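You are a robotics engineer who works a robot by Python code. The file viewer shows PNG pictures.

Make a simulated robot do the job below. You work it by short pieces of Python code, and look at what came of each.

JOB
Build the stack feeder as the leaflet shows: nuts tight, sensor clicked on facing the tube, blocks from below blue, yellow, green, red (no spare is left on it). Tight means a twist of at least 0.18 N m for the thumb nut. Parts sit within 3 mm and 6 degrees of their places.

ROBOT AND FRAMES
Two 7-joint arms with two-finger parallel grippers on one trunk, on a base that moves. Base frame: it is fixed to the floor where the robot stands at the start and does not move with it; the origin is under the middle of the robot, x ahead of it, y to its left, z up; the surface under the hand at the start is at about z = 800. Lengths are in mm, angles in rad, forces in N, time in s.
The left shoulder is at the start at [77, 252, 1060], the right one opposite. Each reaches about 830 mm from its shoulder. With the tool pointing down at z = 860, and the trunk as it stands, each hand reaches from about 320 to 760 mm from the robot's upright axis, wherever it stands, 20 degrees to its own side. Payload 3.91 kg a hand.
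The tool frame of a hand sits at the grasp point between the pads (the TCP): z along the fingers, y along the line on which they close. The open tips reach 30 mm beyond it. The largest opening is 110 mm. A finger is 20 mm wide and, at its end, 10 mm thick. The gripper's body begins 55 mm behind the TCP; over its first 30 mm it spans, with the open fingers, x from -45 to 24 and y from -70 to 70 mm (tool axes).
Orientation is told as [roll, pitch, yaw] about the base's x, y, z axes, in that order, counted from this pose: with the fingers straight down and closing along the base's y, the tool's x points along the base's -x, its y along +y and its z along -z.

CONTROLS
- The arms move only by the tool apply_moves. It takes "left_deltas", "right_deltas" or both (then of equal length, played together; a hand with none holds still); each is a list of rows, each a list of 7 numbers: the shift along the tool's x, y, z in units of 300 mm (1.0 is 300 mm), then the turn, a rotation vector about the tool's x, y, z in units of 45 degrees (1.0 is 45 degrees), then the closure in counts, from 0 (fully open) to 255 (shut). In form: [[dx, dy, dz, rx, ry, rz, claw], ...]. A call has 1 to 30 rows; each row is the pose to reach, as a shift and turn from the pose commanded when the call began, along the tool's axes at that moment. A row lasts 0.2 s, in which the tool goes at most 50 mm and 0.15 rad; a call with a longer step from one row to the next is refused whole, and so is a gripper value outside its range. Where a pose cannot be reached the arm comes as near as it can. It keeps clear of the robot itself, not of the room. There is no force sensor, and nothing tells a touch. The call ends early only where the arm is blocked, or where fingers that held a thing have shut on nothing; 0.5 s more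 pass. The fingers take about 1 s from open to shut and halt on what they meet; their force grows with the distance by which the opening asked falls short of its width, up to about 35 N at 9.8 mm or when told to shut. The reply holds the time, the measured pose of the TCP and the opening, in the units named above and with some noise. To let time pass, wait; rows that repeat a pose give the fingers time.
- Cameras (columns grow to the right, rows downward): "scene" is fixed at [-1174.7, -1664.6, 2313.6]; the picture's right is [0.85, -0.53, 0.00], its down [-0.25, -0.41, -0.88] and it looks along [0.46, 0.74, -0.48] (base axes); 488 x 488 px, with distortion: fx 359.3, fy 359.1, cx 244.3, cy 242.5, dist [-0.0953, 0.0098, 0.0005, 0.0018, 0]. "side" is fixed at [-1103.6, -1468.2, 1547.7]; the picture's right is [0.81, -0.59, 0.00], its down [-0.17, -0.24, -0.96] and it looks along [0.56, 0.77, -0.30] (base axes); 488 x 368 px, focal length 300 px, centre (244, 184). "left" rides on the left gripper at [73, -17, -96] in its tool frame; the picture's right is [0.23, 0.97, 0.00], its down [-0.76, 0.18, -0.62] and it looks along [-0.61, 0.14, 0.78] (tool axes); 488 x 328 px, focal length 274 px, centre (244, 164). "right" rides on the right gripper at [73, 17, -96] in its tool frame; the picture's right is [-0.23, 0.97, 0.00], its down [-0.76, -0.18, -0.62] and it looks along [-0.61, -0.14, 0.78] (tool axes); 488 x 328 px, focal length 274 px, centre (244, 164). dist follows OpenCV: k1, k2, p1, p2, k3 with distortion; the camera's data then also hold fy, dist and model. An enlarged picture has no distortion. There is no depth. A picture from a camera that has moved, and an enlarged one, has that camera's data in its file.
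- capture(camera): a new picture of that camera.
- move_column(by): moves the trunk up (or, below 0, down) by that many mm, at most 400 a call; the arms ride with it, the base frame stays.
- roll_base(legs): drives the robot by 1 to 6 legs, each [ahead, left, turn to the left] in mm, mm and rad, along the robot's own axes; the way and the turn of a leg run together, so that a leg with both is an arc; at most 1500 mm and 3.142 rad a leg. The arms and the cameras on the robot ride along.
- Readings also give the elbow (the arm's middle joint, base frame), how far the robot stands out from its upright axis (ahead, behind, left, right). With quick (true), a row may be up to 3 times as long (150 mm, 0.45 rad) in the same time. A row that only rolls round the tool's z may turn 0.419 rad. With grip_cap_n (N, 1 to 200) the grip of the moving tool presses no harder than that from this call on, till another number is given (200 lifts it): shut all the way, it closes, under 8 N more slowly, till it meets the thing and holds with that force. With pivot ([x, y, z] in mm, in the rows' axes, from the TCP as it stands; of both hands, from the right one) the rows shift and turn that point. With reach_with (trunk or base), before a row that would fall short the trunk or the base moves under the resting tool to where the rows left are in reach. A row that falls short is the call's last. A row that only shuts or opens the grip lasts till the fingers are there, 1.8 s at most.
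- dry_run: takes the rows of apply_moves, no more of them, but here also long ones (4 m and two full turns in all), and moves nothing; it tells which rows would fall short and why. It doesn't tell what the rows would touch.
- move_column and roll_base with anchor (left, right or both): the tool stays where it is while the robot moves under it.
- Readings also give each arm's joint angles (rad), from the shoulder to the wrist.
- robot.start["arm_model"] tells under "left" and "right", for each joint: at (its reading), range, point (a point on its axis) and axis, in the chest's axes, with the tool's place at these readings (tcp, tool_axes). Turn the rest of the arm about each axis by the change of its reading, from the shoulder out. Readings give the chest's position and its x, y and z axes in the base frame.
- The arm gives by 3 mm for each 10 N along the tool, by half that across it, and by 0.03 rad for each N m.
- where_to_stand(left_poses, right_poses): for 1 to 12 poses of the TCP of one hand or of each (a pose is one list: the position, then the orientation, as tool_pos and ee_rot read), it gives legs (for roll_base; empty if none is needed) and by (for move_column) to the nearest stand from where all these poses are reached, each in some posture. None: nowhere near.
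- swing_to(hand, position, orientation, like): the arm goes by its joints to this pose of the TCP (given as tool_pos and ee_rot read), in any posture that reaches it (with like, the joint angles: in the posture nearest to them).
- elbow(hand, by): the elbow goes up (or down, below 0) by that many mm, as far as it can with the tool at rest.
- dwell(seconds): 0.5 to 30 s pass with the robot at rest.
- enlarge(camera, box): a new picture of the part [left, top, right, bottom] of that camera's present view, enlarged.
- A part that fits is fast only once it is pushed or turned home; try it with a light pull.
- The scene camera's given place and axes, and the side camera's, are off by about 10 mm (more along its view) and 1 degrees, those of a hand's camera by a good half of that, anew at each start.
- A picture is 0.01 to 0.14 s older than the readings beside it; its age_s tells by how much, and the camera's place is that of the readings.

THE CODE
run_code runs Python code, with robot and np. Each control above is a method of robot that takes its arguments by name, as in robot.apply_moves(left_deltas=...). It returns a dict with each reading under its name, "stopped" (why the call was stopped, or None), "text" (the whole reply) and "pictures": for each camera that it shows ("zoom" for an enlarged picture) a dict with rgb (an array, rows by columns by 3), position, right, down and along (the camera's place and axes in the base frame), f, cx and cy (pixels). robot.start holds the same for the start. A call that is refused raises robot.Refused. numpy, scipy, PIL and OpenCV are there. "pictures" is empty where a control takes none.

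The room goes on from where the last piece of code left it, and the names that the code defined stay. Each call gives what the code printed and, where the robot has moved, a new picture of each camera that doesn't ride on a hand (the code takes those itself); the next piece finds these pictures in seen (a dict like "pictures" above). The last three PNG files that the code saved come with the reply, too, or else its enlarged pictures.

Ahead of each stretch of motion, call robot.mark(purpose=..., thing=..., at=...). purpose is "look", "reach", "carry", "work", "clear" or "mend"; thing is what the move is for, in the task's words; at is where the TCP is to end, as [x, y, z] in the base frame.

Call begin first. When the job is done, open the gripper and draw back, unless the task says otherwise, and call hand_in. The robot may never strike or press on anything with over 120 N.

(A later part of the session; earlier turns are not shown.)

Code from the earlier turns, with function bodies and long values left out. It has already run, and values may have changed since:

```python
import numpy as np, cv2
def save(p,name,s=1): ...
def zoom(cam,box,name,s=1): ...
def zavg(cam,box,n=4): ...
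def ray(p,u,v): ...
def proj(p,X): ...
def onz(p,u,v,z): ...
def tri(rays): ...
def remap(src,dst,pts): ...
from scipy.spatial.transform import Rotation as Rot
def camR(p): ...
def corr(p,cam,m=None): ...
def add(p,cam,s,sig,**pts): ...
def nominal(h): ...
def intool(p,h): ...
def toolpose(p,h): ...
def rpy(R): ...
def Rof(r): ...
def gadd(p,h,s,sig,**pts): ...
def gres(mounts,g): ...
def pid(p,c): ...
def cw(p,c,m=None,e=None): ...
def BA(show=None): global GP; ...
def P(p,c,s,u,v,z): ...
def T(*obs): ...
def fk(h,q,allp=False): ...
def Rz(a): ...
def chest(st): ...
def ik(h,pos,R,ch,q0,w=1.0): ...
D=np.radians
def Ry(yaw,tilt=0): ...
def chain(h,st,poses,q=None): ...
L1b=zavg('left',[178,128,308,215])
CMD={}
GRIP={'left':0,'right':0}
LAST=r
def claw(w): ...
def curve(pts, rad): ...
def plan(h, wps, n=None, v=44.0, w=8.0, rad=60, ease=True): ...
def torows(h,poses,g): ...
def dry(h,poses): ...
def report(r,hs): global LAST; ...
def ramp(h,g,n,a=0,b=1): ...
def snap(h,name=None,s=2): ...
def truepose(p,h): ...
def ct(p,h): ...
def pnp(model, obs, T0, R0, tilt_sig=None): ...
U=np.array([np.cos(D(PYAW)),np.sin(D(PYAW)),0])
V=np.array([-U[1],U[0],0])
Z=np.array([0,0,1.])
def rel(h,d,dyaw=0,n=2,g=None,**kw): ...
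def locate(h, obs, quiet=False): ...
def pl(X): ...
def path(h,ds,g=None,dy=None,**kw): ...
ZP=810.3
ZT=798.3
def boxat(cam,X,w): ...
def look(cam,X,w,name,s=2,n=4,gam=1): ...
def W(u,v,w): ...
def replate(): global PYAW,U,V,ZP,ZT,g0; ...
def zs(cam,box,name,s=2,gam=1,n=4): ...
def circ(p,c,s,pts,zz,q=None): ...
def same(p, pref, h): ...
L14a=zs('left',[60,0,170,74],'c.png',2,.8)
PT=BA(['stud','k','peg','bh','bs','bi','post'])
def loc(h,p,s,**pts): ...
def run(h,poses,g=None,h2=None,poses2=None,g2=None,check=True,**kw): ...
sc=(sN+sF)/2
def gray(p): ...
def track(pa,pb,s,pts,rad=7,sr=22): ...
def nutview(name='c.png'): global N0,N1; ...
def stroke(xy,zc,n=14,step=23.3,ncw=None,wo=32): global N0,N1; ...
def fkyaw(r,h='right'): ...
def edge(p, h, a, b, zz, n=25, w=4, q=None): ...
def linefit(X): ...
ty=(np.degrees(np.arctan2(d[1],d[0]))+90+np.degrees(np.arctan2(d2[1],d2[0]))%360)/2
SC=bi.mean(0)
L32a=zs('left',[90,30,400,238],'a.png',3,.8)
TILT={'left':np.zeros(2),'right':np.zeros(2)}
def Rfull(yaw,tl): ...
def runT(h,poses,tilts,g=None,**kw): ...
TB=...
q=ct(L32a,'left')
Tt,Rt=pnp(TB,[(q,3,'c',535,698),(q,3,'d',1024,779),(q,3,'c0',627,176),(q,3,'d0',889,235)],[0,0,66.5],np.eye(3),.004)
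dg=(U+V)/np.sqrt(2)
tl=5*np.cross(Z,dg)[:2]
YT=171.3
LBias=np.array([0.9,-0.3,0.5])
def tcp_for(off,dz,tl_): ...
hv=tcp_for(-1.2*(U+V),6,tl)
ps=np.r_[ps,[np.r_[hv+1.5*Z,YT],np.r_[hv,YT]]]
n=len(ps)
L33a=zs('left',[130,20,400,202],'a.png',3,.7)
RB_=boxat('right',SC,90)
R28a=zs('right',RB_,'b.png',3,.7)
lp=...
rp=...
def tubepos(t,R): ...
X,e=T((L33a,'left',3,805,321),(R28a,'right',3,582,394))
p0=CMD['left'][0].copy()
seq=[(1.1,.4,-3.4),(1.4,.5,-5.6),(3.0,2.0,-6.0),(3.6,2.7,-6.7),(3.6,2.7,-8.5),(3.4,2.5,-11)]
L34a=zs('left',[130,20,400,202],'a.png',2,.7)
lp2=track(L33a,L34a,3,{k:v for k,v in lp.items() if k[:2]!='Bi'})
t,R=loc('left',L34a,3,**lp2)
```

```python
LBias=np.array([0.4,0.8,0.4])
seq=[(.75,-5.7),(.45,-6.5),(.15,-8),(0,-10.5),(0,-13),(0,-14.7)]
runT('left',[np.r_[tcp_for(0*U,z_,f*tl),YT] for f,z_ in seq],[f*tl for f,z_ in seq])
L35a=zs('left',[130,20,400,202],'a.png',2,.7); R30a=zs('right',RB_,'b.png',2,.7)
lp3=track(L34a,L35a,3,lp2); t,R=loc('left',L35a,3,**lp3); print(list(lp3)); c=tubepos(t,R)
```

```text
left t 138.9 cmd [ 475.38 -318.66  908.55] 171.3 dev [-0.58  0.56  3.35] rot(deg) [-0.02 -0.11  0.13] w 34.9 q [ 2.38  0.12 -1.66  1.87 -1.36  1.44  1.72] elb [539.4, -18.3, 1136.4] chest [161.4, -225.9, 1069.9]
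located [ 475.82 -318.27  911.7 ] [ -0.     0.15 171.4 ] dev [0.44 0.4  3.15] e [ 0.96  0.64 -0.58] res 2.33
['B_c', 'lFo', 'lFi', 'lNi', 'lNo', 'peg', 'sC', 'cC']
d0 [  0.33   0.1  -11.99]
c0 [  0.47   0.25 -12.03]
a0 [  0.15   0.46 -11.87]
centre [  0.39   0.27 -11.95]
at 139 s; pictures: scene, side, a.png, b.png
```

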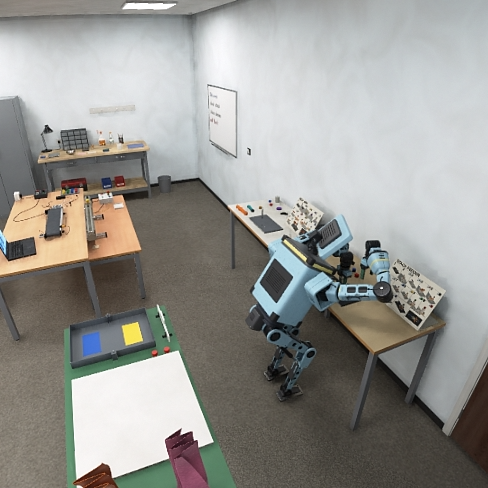

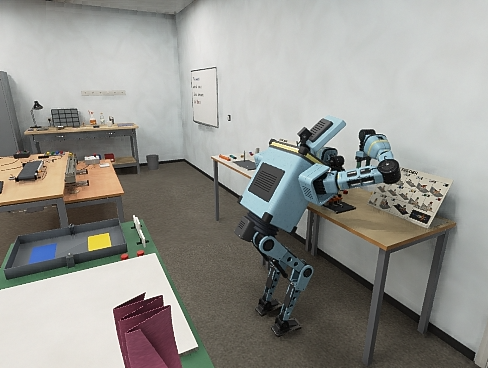

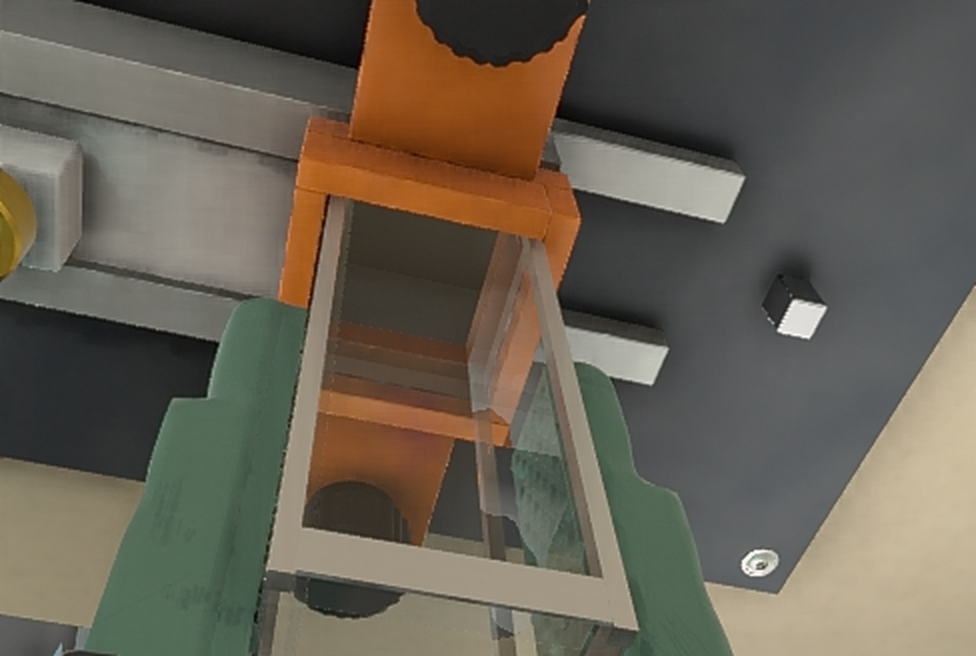

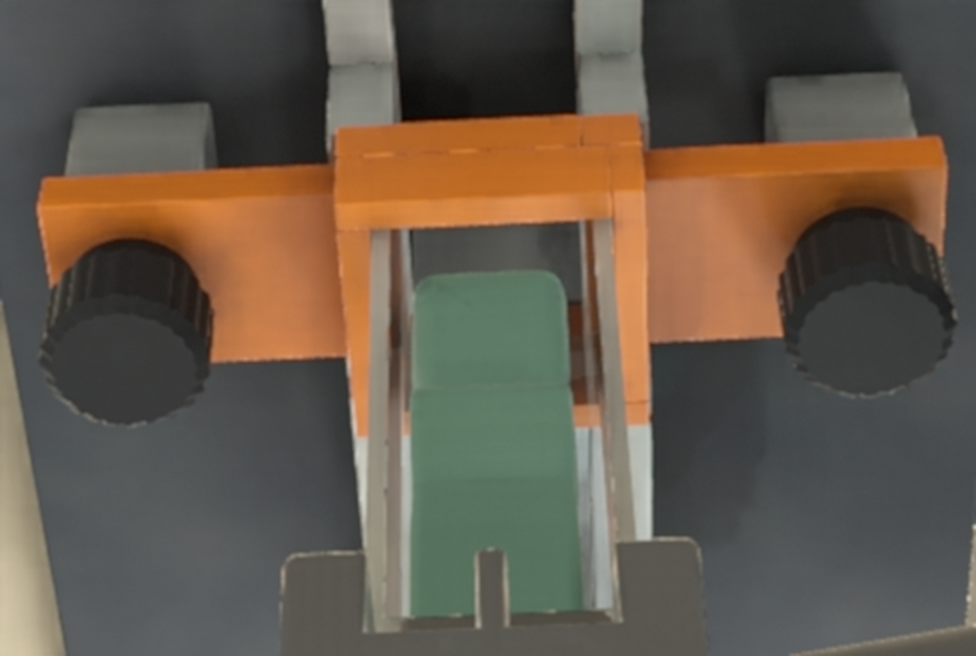

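```python
def sq(X):
    X=np.array(X); c=X.mean(0); a=np.angle(np.sum([(complex(*(X[i]-X[i-1])[:2]))**4 for i in range(4)]))/4
    return c,np.degrees(a)%90,np.mean([np.linalg.norm(X[i]-X[i-1]) for i in range(4)])
ZB=ZT+24
BL={'blue':sq([PT['blu_'+k] for k in 'abcd']),
 'yellow':sq([P(L1b,'left',3,*q,ZB) for q in ((121,692),(224,761),(139,823),(38,753))]),
 'green':sq([P(L1b,'left',3,*q,ZB) for q in ((1196,770),(1299,817),(1222,893),(1119,848))]),
 'red':sq([P(L1b,'left',3,*q,ZB) for q in ((873,155),(1027,149),(1027,273),(875,280))])}
print(BL, sq([P(L14a,'left',2,*q,ZB) for q in ((146,201),(527,117),(692,536),(350,603))]))
robot.mark(purpose='clear',thing='tube',at=[475,-318,1000])
path('left',[2.6*Z,2.6*Z],[255,claw(50)],check=False)
c,a,_=BL['blue']; yb=a+90
robot.mark(purpose='reach',thing='blue block',at=[float(c[0]),float(c[1]),845])
p0=CMD['left'][0]
ps=plan('left',[np.r_[p0[:2],1020,YT],np.r_[700,-205,1000,142],np.r_[c[:2]-[.5,0],930,yb],np.r_[c[:2]-[.5,0],880,yb]],rad=35); print(len(ps))
run('left',ps,ramp('left',claw(42),len(ps),.4,.8))
L36=snap('left','c.png'); L36a=zs('left',[160,55,330,169],'a.png',2,.7)
R31a=look('right',SC+30*Z,130,'b.png',2,4,.7)
```

```text
{'blue': (array([ 774.34, -167.27,  823.25]), np.float64(41.406499928766), np.float64(24.033206580700238)), 'yellow': (array([ 869.74, -368.41,  822.8 ]), np.float64(46.46304349473863), np.float64(24.396100340117925)), 'green': (array([ 875.49, -165.29,  822.8 ]), np.float64(63.04490895665333), np.float64(24.528996838321493)), 'red': (array([ 735.72, -230.53,  822.8 ]), np.float64(6.96891404054546), np.float64(24.53471372605936))} (array([ 735.72, -230.9 ,  822.8 ]), np.float64(6.958138076945163), np.float64(24.57406621956519))
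left t 139.6 cmd [ 475.38 -318.66  911.15] 171.3 dev [-0.78  0.46  0.75] rot(deg) [-0.02 -0.11  0.13] w 49.8 q [ 2.38  0.12 -1.66  1.87 -1.36  1.44  1.73] elb [539.4, -18.3, 1136.4] chest [161.5, -226.0, 1069.8]
EXTRA {"left joints allow a turn about the tool's z of": [4.712, -1.571]}
13
left t 142.6 cmd [ 773.84 -167.27  880.  ] 131.41 dev [-0.14 -1.03  0.1 ] rot(deg) [ 0.08 -0.09  0.37] w 42.5 q [ 2.19  0.31 -1.62  1.01 -1.51  1.56  0.01] elb [549.6, 44.4, 1073.9] chest [161.6, -226.1, 1069.6]
EXTRA {"left joints allow a turn about the tool's z of": [2.967, -2.967]}
left cam-dev [ 0.24 -0.68  0.41] [0.13 0.01 0.35]
at 143 s; pictures: scene, side, c.png, a.png, b.png
```

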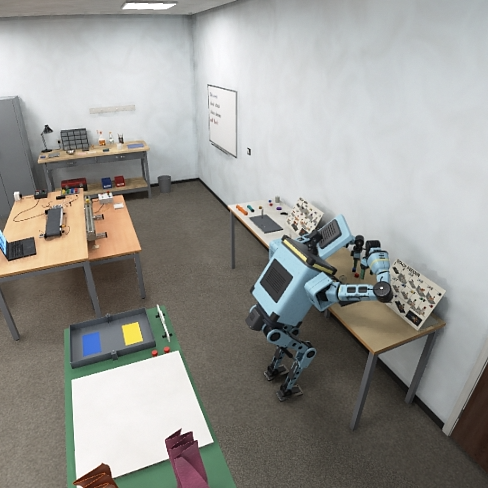

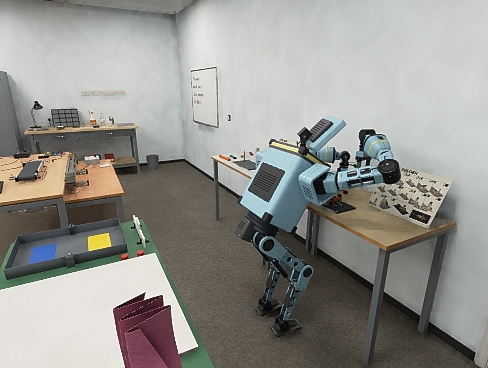

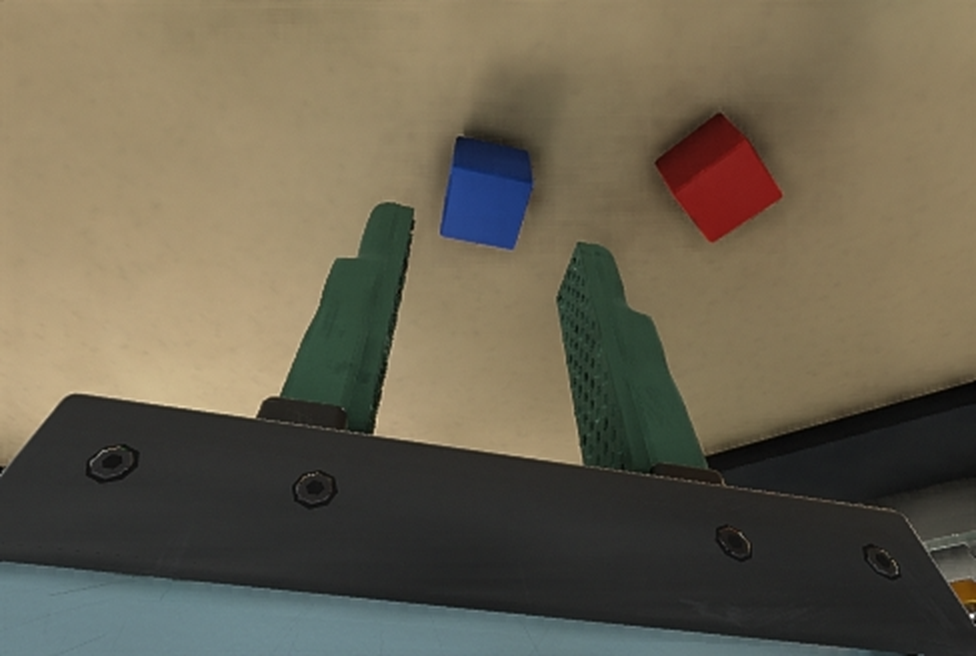

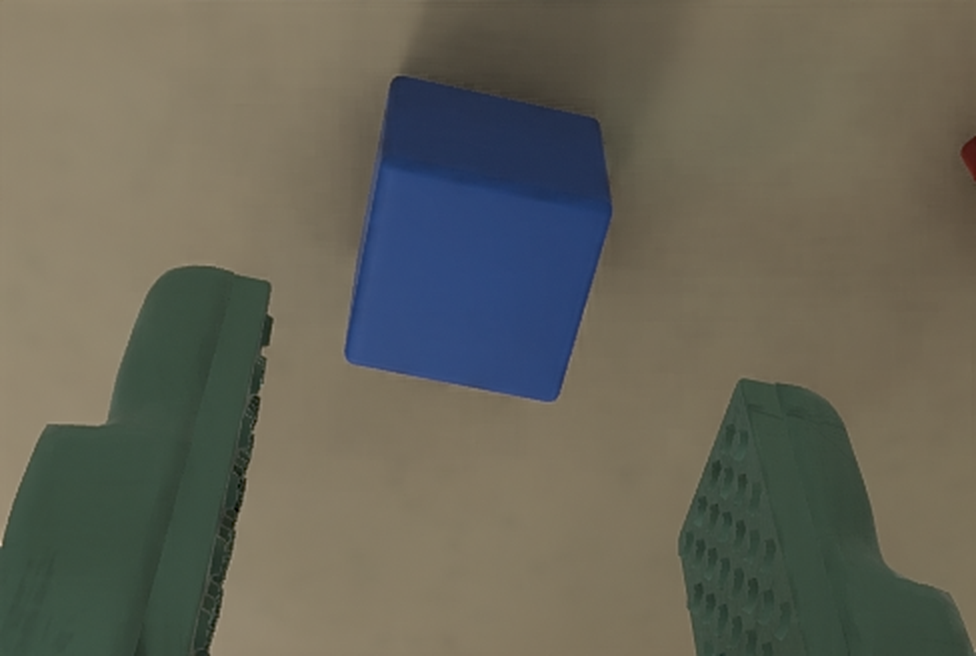

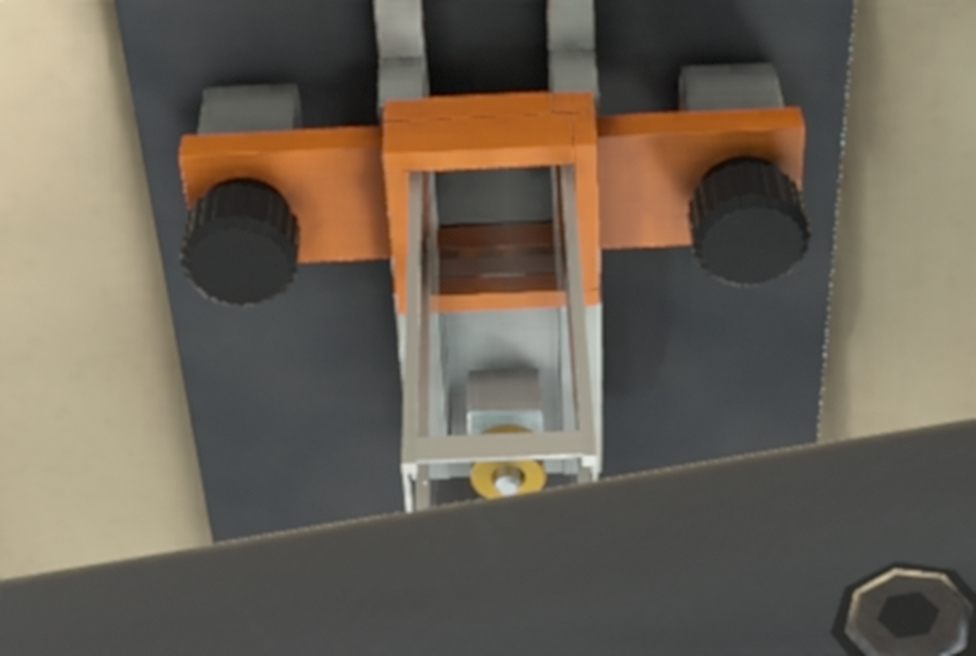

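```python
ZB=ZT+24.6; BB=[160,55,330,169]; TBX=[130,50,400,232]
TT=np.r_[SC[:2],945.1]
def pickblock(p,pts,name):
    q=ct(p,'left'); zt=(toolpose(p,'left')[0][2]+LAST['left_tool_pos'][2])/2-ZB
    c,a,s=sq([onz(q,u/2,v/2,zt) for u,v in pts]); a=(a+45)%90-45; print('block in tool',c,a,s)
    e=Ry(CMD['left'][1])@np.r_[c[:2],0]
    ps=plan('left',[np.r_[CMD['left'][0][:2]+e[:2]*(1 if np.linalg.norm(e)>2 else .7),CMD['left'][0][2]-(zt-21.5),CMD['left'][1]-a]],n=3)
    run('left',np.r_[ps,ps[-1:]],[claw(38)]*len(ps)+[255],grip_cap_n=15)
    snap('left'); return zavg('left',TBX)
def totube(name,via=(),bias=(0.5,0.3),zh=995.5,yaw=None):
    yaw=YT if yaw is None else yaw
    robot.mark(purpose='carry',thing=name,at=[float(TT[0]),float(TT[1]),980])
    p0,y0=CMD['left']; tg=TT[:2]-bias; d=(tg-p0[:2])
    wp=[np.r_[p0[:2],900,y0]]+(list(via) or [np.r_[p0[:2]+.6*d,zh+25,y0+.75*(yaw-y0)]])+[np.r_[tg,zh+22,yaw],np.r_[tg,zh+3,yaw]]
    ps=plan('left',wp,rad=35,v=42); ps=np.r_[ps,[np.r_[tg,zh,yaw]]]; print(len(ps))
    run('left',ps); snap('left'); return zs('left',TBX,'a.png',3,.7)
G1=pickblock(L36a,[(379,163),(613,208),(557,404),(343,362)],'blue block')
L37a=totube('blue block')
```

```text
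block in tool [-0.57 -1.42 56.86] -0.647456871022257 24.412896981251027
left t 144.7 cmd [ 774.32 -166.32  844.64] 132.05 dev [ 0.38 -0.58  1.76] rot(deg) [0.05 0.12 0.18] w 24.3 q [ 2.13  0.31 -1.64  1.   -1.54  1.51  0.01] elb [550.0, 40.7, 1057.2] chest [161.5, -226.0, 1069.6]
EXTRA {"left joints allow a turn about the tool's z of": [2.967, -2.967]}
left cam-dev [-0.09 -0.02  1.16] [ 0.03 -0.01  0.1 ]
13
left t 147.8 cmd [ 474.39 -318.08  995.5 ] 171.3 dev [1.31 0.68 0.9 ] rot(deg) [-0.09  0.19 -0.1 ] w 24.4 q [ 2.48  0.13 -1.52  1.8  -1.21  1.58  1.68] elb [529.2, -12.1, 1174.4] chest [161.5, -226.0, 1069.4]
EXTRA {"left joints allow a turn about the tool's z of": [4.712, -1.571]}
left cam-dev [-0.91  0.52  0.47] [-0.18  0.12  0.08]
at 148 s; pictures: scene, side, a.png
```

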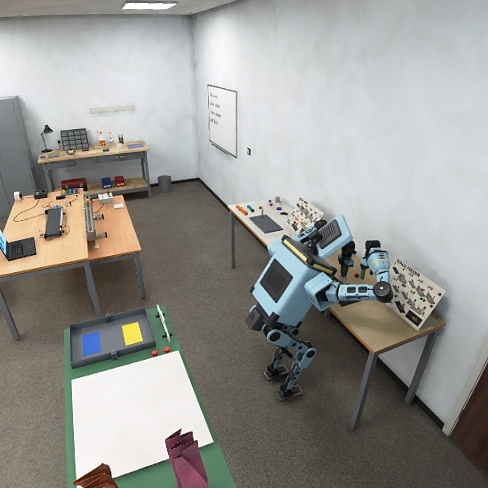

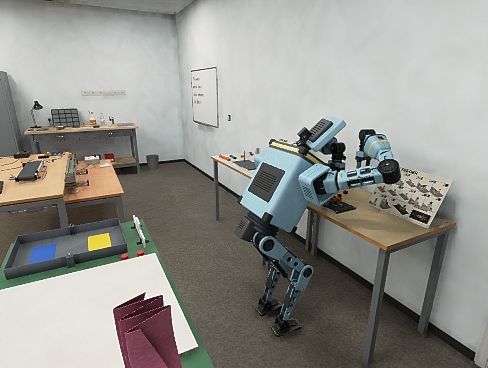

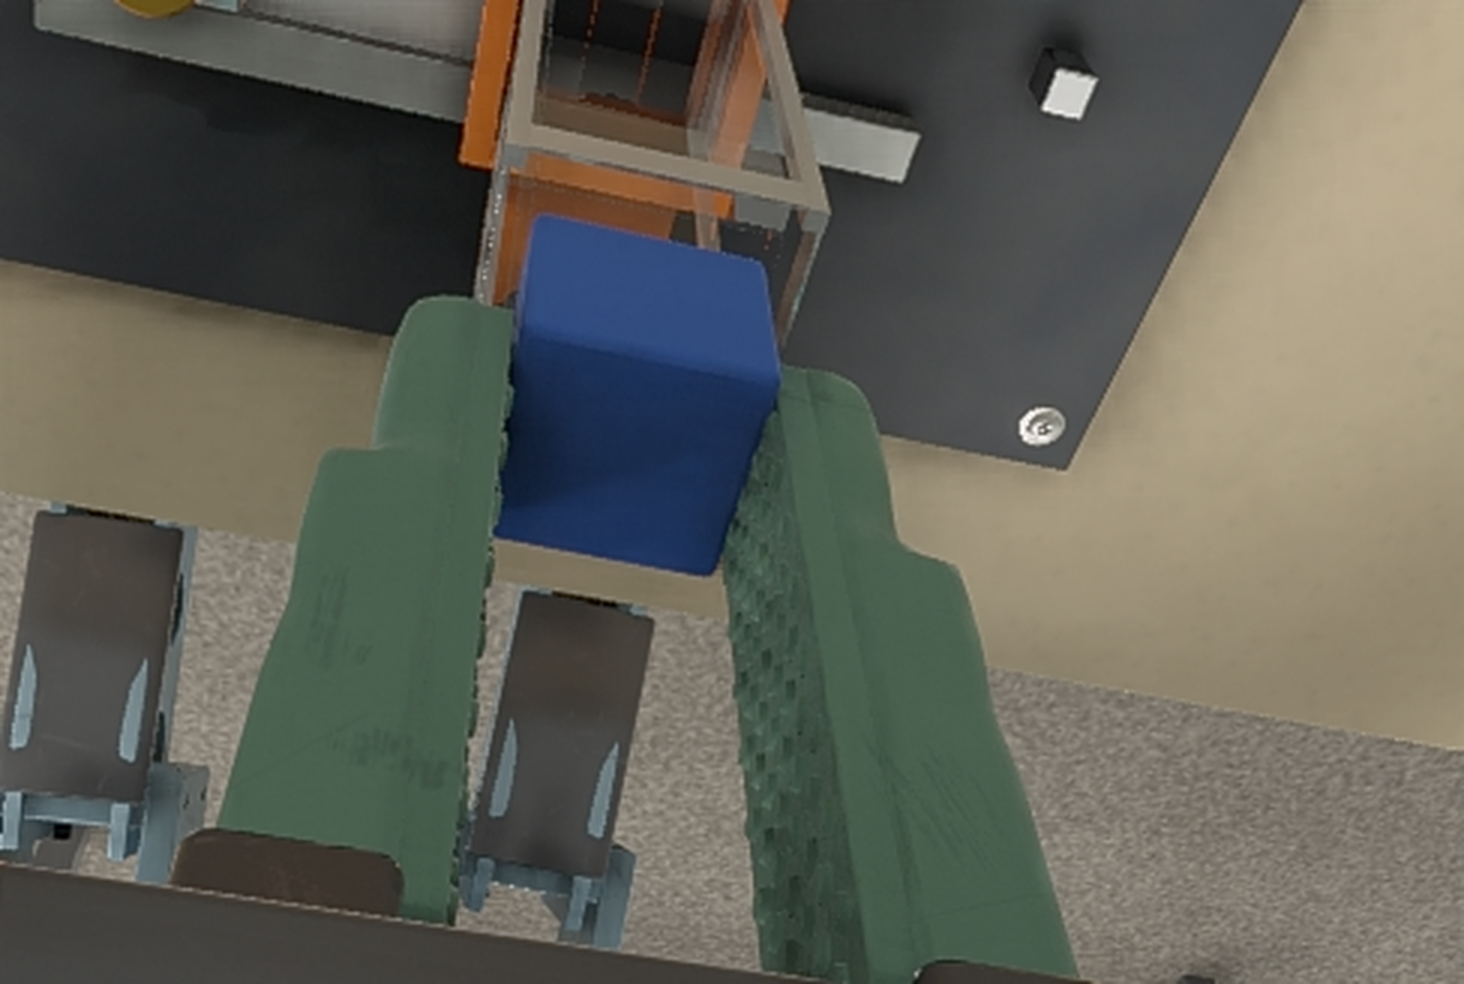

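```python
tp=dict(gN=(35,28),lNi=(922,132),lNo=(903,185),peg=(1069,94),sC=(1044,428),cC=(1067,472),B_a=(458,163))
t,R=loc('left',L37a,3,**tp)
PT['T_b']=P(L37a,'left',3,499,142,945.1); PT['T_c']=P(L37a,'left',3,832,212,945.1); print(pl(PT['T_b'])-pl(TT),pl(PT['T_c'])-pl(TT))
TT=(PT['T_b']+PT['T_c'])/2-17.5*V; print(TT)
def blockoff(p,t,R,top,bot,zt):
    q=ct(p,'left'); c,a,s=sq([onz(q,u/3,v/3,zt) for u,v in top]); b=np.array([onz(q,u/3,v/3,zt+24.6) for u,v in bot]); print('in tool',c,a,s,'bottom',b)
    cb=b.mean(0)-[12.2,0,0]; e=t+R@cb-TT; print('offset',e); return e
e=blockoff(L37a,t,R,[(518,333),(781,381),(714,578),(494,537)],[(535,211),(766,261)],22.6)
print(np.abs(G1['rgb']-L37a['rgb'])[60:200,170:270].mean()); save({'rgb':255*(G1['rgb']/255)**.7},'b.png',1.5)
```

```text
located [ 475.1  -317.3   995.46] [  0.16  -0.04 171.34] dev [ 0.71  0.78 -0.04] e [ 1.62  0.26 -0.52] res 1.01
[-17.52  17.49   0.  ] [18.23 17.89  0.  ]
[ 475.02 -318.17  945.1 ]
in tool [-0.12  0.35 22.6 ] 88.76809806703508 23.780870333250952 bottom [[ 12.3  -12.2   47.2 ]
 [ 12.21  12.75  47.2 ]]
offset [0.04 0.46 3.16]
15.222422619047618
at 148 s; pictures: b.png
```

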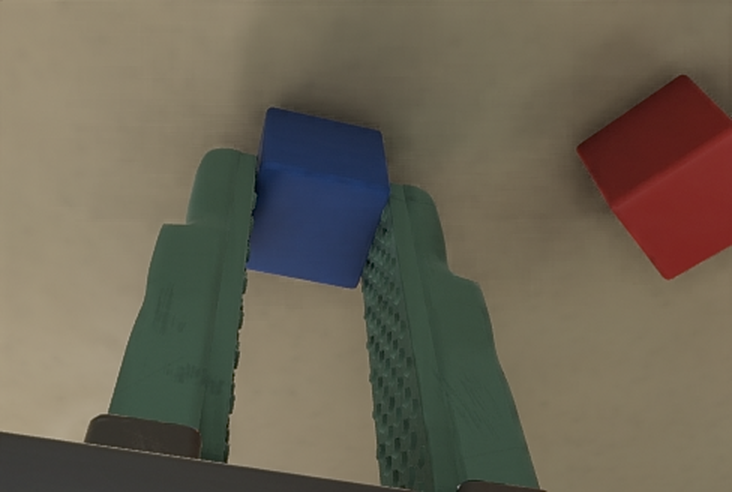

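```python
def dropin(e,t,name,zr=979.3):
    c=-np.r_[e[:2],0]*(1 if np.linalg.norm(e[:2])>2 else .6); dz=t[2]-zr
    path('left',[c-2*Z,c-.5*dz*Z,c-.85*dz*Z,c-dz*Z])
    if LAST['left_tool_pos'][2]-CMD['left'][0][2]>3: raise RuntimeError('blocked')
    A=zavg('left',TBX)
    robot.mark(purpose='clear',thing=name,at=[float(TT[0]),float(TT[1]),1020])
    path('left',[0*Z],claw(42),check=False)
    B=zavg('left',TBX); save({'rgb':255*(np.concatenate([A['rgb'],B['rgb']],1)/255)**.7},'a.png',1.5)
dropin(e,t,'blue block')
R32a=look('right',SC+10*Z,110,'b.png',2,4,.6); S4=look('side',SC+20*Z,34,'c.png',2,6,.8)
```

```text
left t 148.9 cmd [ 474.36 -318.36  979.34] 171.3 dev [1.04 0.26 1.36] rot(deg) [ 0.03  0.17 -0.1 ] w 24.4 q [ 2.46  0.13 -1.54  1.82 -1.24  1.55  1.69] elb [531.9, -12.5, 1163.6] chest [161.6, -226.1, 1069.4]
EXTRA {"left joints allow a turn about the tool's z of": [4.712, -1.571]}
left t 149.5 cmd [ 474.36 -318.36  979.34] 171.3 dev [1.04 0.16 1.26] rot(deg) [ 0.03  0.17 -0.1 ] w 42.2 q [ 2.46  0.13 -1.54  1.82 -1.24  1.55  1.69] elb [531.9, -12.5, 1163.6] chest [161.6, -226.0, 1069.4]
EXTRA {"left joints allow a turn about the tool's z of": [4.712, -1.571]}
at 150 s; pictures: scene, side, a.png, b.png, c.png
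```

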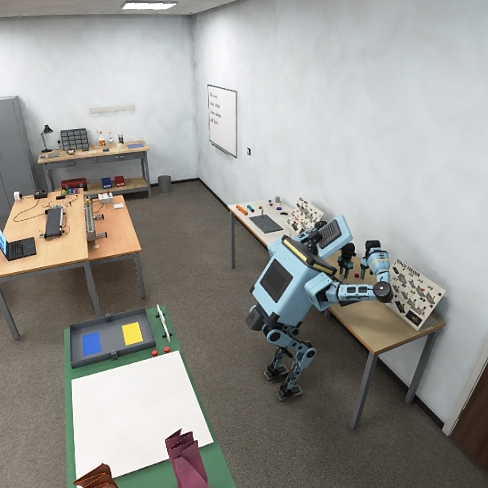

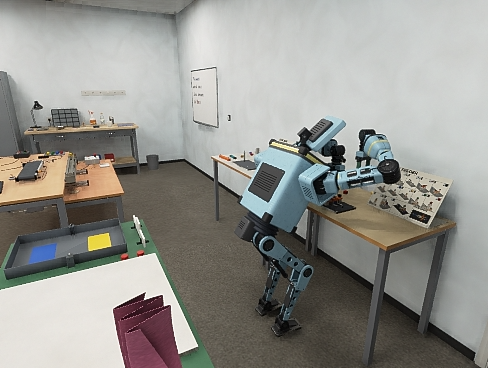

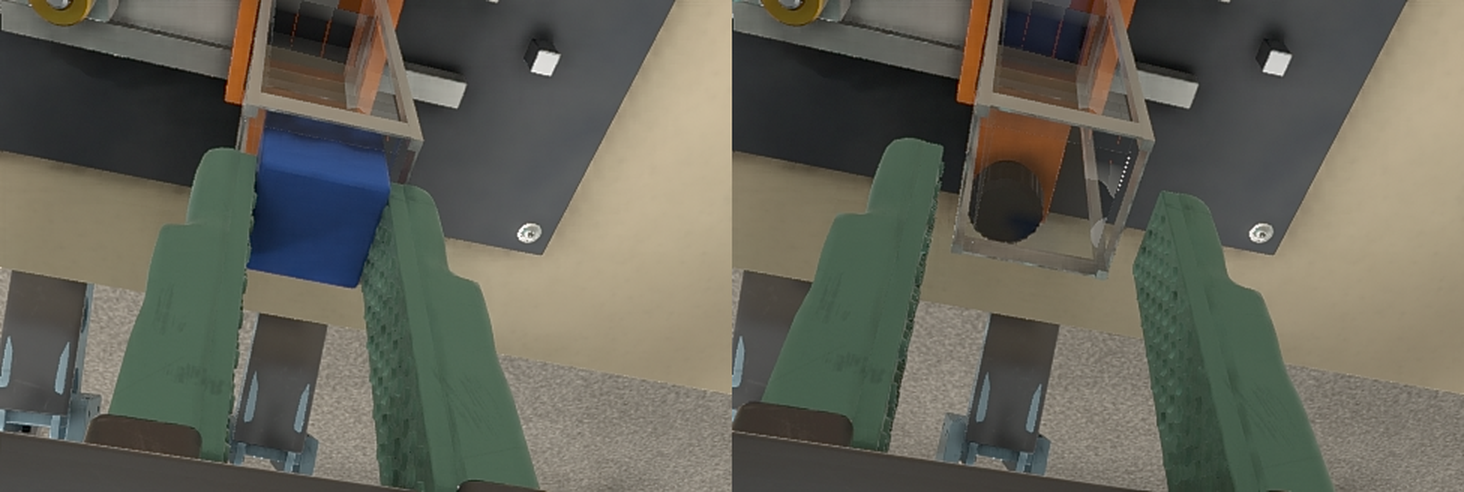

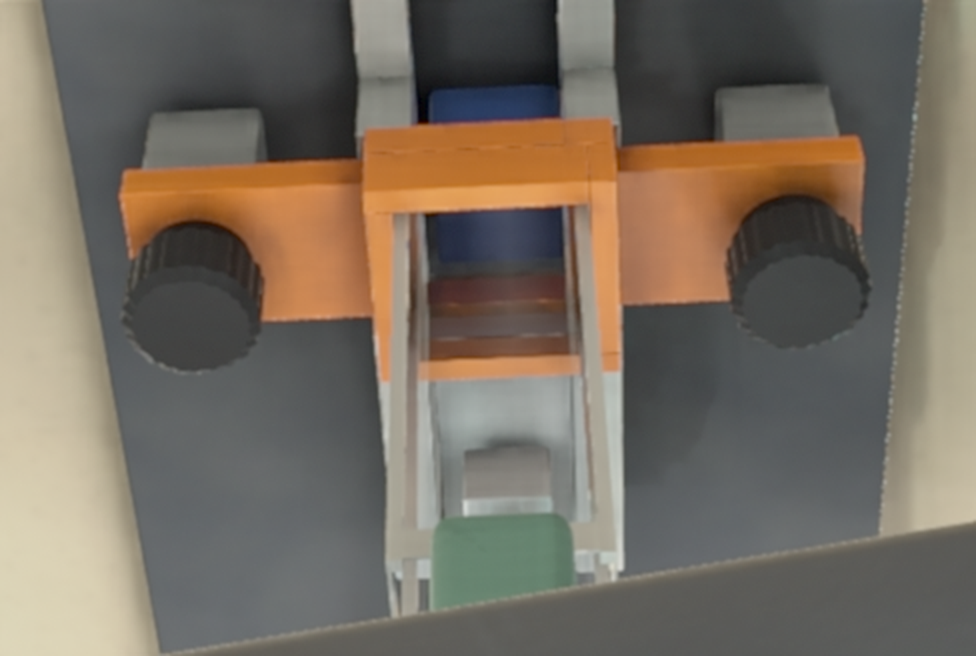

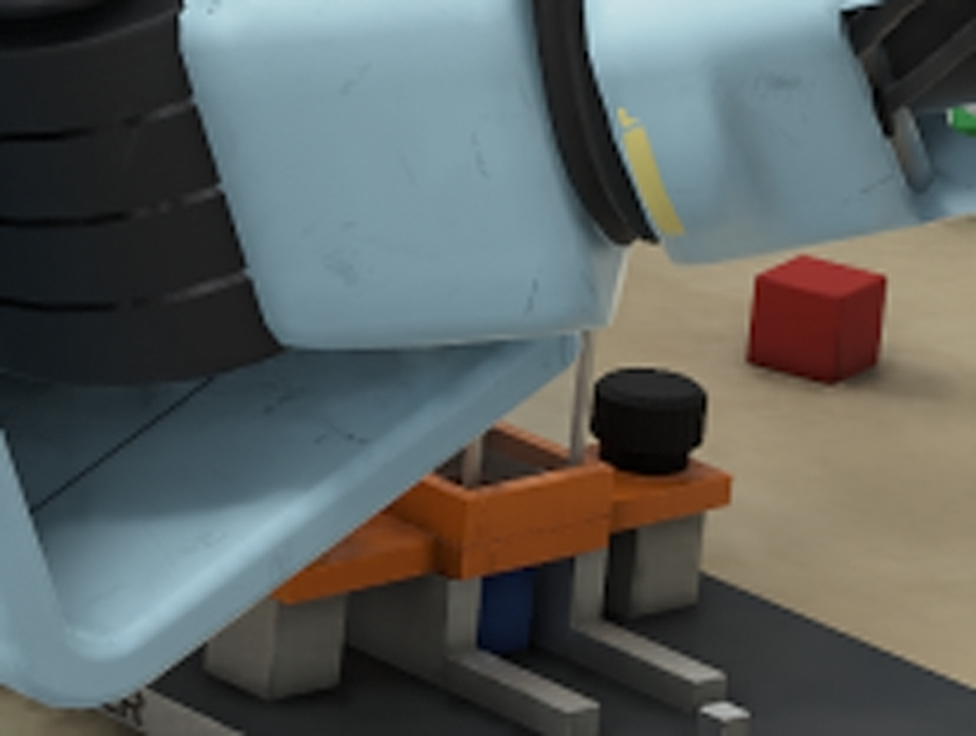

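```python
loc('right',R32a,2,B_c=(362,190),B_d=(617,178),Bi_c=(393,212),Bi_d=(589,204),Bf_c=(119,194),Bf_d=(866,159))
print([pl(P(R32a,'right',2,*q,ZP))-pl(sc) for q in ((427,89),(560,84))])
wc=np.r_[PT['wT'][:2],0]; senc=np.mean([PT['sen_'+k] for k in 'abcd'],0); print(wc,sq([PT['sen_'+k] for k in 'abcd']))
for B in ((185,-367),(170,-375),(195,-340)):
    s=np.array([B[0]-99.4,B[1]+214.7,0,0])
    seq=np.array([[474,-318,1020,171]+s,[700,-350,1000,150],[870,-368,900,136],[870,-368,845,136],[870,-368,900,136],[640,-340,1020,160],[475,-318,1018,171],[475,-318,979,171],[475,-318,1020,171],[875,-165,900,153],[875,-165,845,153],[640,-260,1020,160],[475,-318,1020,171],[600,-150,1020,173],[526,38,930,175],[526,38,870,175],[526,38,930,175],[600,-150,1040,173],[475,-318,1045,171],[475,-318,980,171],[475,-318,1030,171],[620,-200,1030,160],[786,152,900,148],[786,152,845,148],[700,-100,950,160],[560,-430,950,171],[462,-401,890,171],[462,-401,855,171]],float)-s
    print(B); dry('left',seq)
```

```text
located [ 447.51 -519.89 1101.53] [ 0.2  -0.03 91.73] dev [2.51 0.11 1.53] e [1.43 1.17 0.33] res 1.22
[array([ 12.91,  11.78, -46.67]), array([ 12.78, -14.38, -46.67])]
[526.44  37.79   0.  ] (array([787.83, 151.8 , 831.83]), np.float64(58.527646911865794), np.float64(21.2969137694836))
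(185, -367)
Traceback (most recent call last):
  File "code96", line 7, in <module>
    print(B); dry('left',seq)
              ~~~^^^^^^^^^^^^
  File "code21", line 31, in dry
    print(robot.dry_run(**{h+'_deltas':torows(h,poses,GRIP[h])})['text'])
          ~~~~~~~~~~~~~^^^^^^^^^^^^^^^^^^^^^^^^^^^^^^^^^^^^^^^^^
Refused: row 25 goes too far
at 150 s; pictures: scene, side
```

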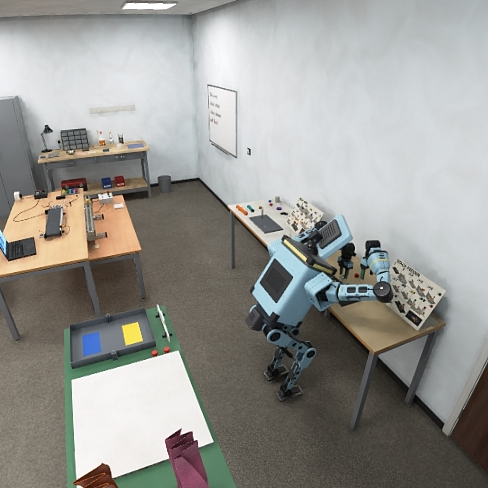

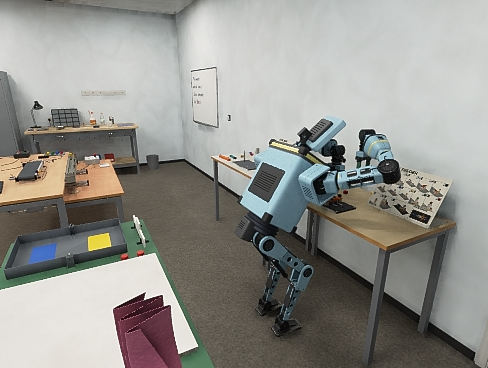

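```python
for B in ((185,-367),(170,-375),(195,-340),(160,-360)):
    s=np.array([B[0]-99.4,B[1]+214.7,0,0]); print(B)
    for part in ([[700,-350,1000,150],[870,-368,900,136],[870,-368,845,136],[870,-368,900,136],[640,-340,1020,160],[475,-318,1018,171],[475,-318,979,171],[475,-318,1020,171],[875,-165,900,153],[875,-165,845,153],[640,-260,1020,160],[475,-318,1020,171]],
                 [[600,-150,1020,173],[526,38,930,175],[526,38,870,175],[526,38,930,175],[600,-150,1040,173],[475,-318,1045,171],[475,-318,980,171],[475,-318,1030,171],[620,-200,1030,160],[786,152,900,148],[786,152,845,148],[700,-100,950,160],[560,-430,950,171],[462,-401,890,171],[462,-401,855,171]]):
        dry('left',np.array([[474,-318,1020,171]+s]+part,float)-s)
```

```text
(185, -367)
left hand would fall short: row 7, 9, 13 (row 7: the arm would meet the robot's body; short by 35.0 mm and 0.035 rad; the last pose is in reach with the trunk moved by 50.0 mm; with reach_with the robot looks for a place from which the rows are in reach)
left hand would fall short: row 7, 8, 9, 10 (row 7: the arm would meet the robot's body; short by 49.0 mm and 0.0 rad; another posture of the arm reaches the last pose; with reach_with the robot looks for a place from which the rows are in reach)
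(170, -375)
left hand would fall short: row 7, 9, 13 (row 7: the arm would meet the robot's body; short by 22.0 mm and 0.017 rad; the last pose is in reach with the trunk moved by 50.0 mm; with reach_with the robot looks for a place from which the rows are in reach)
left hand would fall short: row 7, 8, 9 (row 7: the arm would meet the robot's body; short by 33.0 mm and 0.0 rad; another posture of the arm reaches the last pose; with reach_with the robot looks for a place from which the rows are in reach)
(195, -340)
left hand would fall short: row 7, 9, 13 (row 7: the arm would meet the robot's body; short by 33.0 mm and 0.035 rad; the last pose is in reach with the trunk moved by 50.0 mm; with reach_with the robot looks for a place from which the rows are in reach)
left hand would fall short: row 7, 8, 9, 10 (row 7: the arm would meet the robot's body; short by 76.0 mm and 0.0 rad; another posture of the arm reaches the last pose; with reach_with the robot looks for a place from which the rows are in reach)
(160, -360)
left hand would fall short: row 7, 9, 13 (row 7: the arm would meet the robot's body; short by 9.0 mm and 0.017 rad; the last pose is in reach with the trunk moved by 50.0 mm; with reach_with the robot looks for a place from which the rows are in reach)
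left hand would fall short: row 7, 8, 9 (row 7: the arm would meet the robot's body; short by 36.0 mm and 0.0 rad; another posture of the arm reaches the last pose; with reach_with the robot looks for a place from which the rows are in reach)
at 150 s; pictures: scene, side
```

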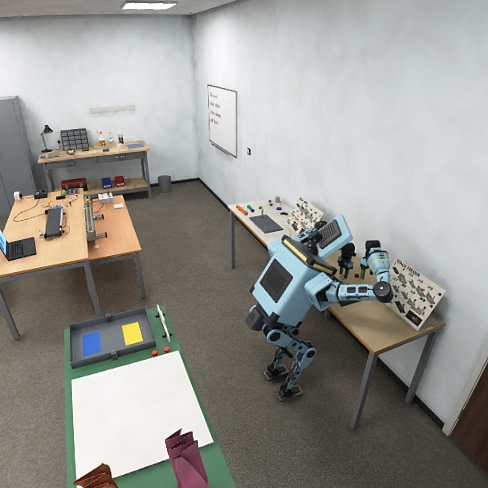

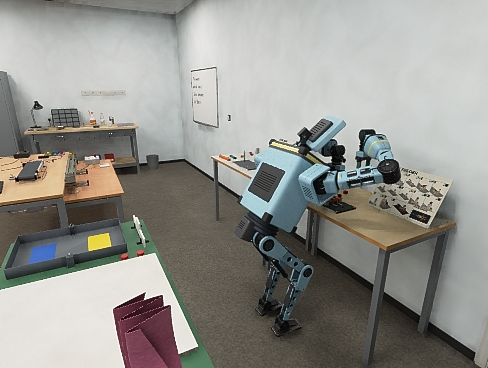

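```python
A0=np.array([99.4,-214.7,0])
def tost(B,seq):
    out=[]
    for p in np.array(seq,float): out.append(np.r_[A0+Rz(D(-8.77-B[2]))@(p[:3]-[B[0],B[1],0]),p[3]-8.77-B[2]])
    return np.array(out)
for B in ((145,-380,-8.77),(135,-400,-8.77),(135,-370,-8.77),(125,-390,-8.77),(115,-330,-18),(100,-350,-18),(90,-290,-26)):
    print(B)
    for part in ([[700,-350,1000,150],[870,-368,900,136],[870,-368,845,136],[870,-368,900,136],[640,-340,1012,160],[475,-318,1012,171],[475,-318,979,171],[475,-318,1000,171],[875,-165,900,153],[875,-165,845,153]],
                 [[600,-150,1020,173],[526,38,930,175],[526,38,870,175],[526,38,930,175],[600,-150,1035,173],[475,-318,1035,171],[475,-318,980,171],[475,-318,1020,171],[620,-200,1020,160],[786,152,900,148],[786,152,845,148],[700,-100,950,160],[560,-430,950,171],[462,-401,890,171],[462,-401,855,171]]):
        print('   ',robot.dry_run(left_deltas=torows('left',np.r_[[[474,-318,1020,171]],tost(B,part)],GRIP['left']))['text'][:140])
```

```text
(145, -380, -8.77)
    left hand would fall short: row 3, 4, 5 (row 3: the arm is stretched; short by 8.0 mm and 0.017 rad; another posture of the arm reaches the 
    left hand would fall short: row 7 (row 7: the arm would meet the robot's body; short by 8.0 mm and 0.0 rad; another posture of the arm reach
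(135, -400, -8.77)
    left hand would fall short: row 3, 4, 5 (row 3: the arm is stretched; short by 11.0 mm and 0.017 rad; another posture of the arm reaches the
    every row is in reach
(135, -370, -8.77)
    left hand would fall short: row 3, 4, 5 (row 3: the arm is stretched; short by 24.0 mm and 0.035 rad; another posture of the arm reaches the
    every row is in reach
(125, -390, -8.77)
    left hand would fall short: row 3, 4, 5 (row 3: the arm is stretched; short by 28.0 mm and 0.035 rad; another posture of the arm reaches the
    every row is in reach
(115, -330, -18)
    left hand would fall short: row 3, 4, 5 (row 3: the arm is stretched; short by 14.0 mm and 0.017 rad; another posture of the arm reaches the
    every row is in reach
(100, -350, -18)
    left hand would fall short: row 3, 4, 5 (row 3: the arm is stretched; short by 22.0 mm and 0.035 rad; another posture of the arm reaches the
    every row is in reach
(90, -290, -26)
    left hand would fall short: row 3, 4, 5 (row 3: the arm is stretched; short by 18.0 mm and 0.017 rad; another posture of the arm reaches the
    every row is in reach
at 150 s; pictures: scene, side
```

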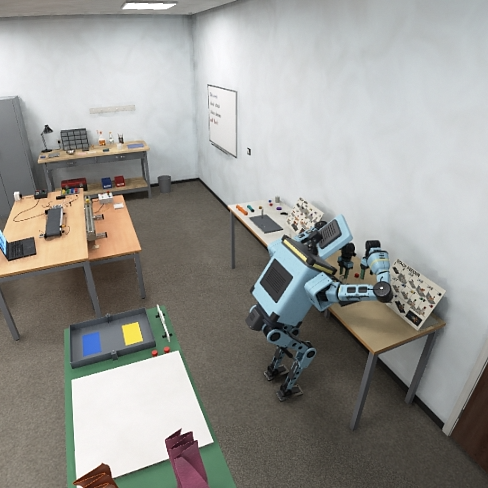

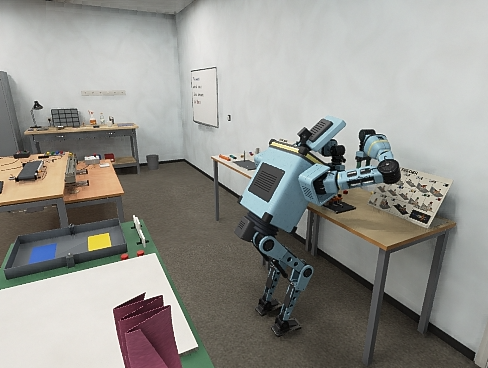

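```python
for B in ((120,-380,-18),(126,-380,-18),(114,-380,-18),(120,-390,-18),(120,-370,-18),(105,-350,-24),(111,-350,-24),(105,-358,-24)):
    print(B)
    for part in ([[700,-350,1000,150],[870,-368,900,136],[870,-368,845,136],[870,-368,900,136],[640,-340,1018,160],[475,-318,1018,171],[475,-318,978,171],[475,-318,1000,171],[875,-165,900,153],[875,-165,845,153]],
                 [[600,-250,1020,173],[600,-80,1000,173],[526,38,930,175],[526,38,870,175],[526,38,930,175],[600,-80,1000,173],[600,-250,1040,173],[475,-318,1040,171],[475,-318,980,171],[475,-318,1020,171],[620,-250,1020,160],[786,152,900,148],[786,152,845,148],[700,-100,950,160],[560,-430,950,171],[462,-401,890,171],[462,-401,855,171]]):
        print('   ',robot.dry_run(left_deltas=torows('left',np.r_[[[474,-318,1020,171],[560,-200,1020,171]],tost(B,part)],GRIP['left']))['text'][:140])
```

```text
(120, -380, -18)
    every row is in reach
    every row is in reach
(126, -380, -18)
    every row is in reach
    every row is in reach
(114, -380, -18)
    every row is in reach
    every row is in reach
(120, -390, -18)
    every row is in reach
    every row is in reach
(120, -370, -18)
    every row is in reach
    every row is in reach
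(105, -350, -24)
    every row is in reach
    every row is in reach
(111, -350, -24)
    every row is in reach
    every row is in reach
(105, -358, -24)
    every row is in reach
    every row is in reach
at 150 s; pictures: scene, side
```

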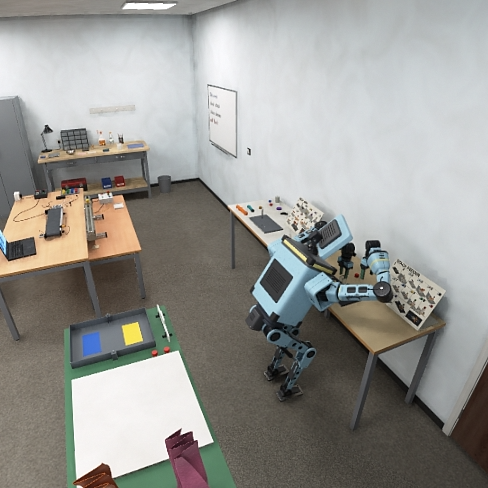

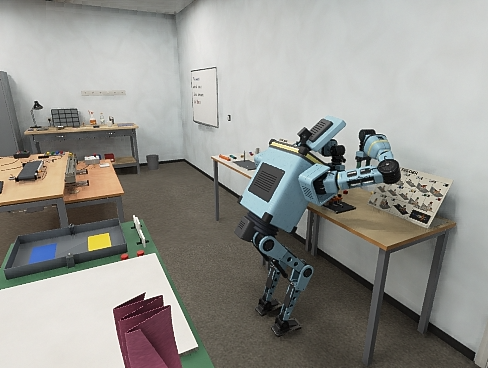

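```python
W1=zs('side',[355,255,488,355],'a.png',2); W2=zs('scene',[370,330,488,448],'b.png',2)
W3=look('scene',[445,-520,1200],50,'c.png',2)
```

```text
at 150 s; pictures: a.png, b.png, c.png
```

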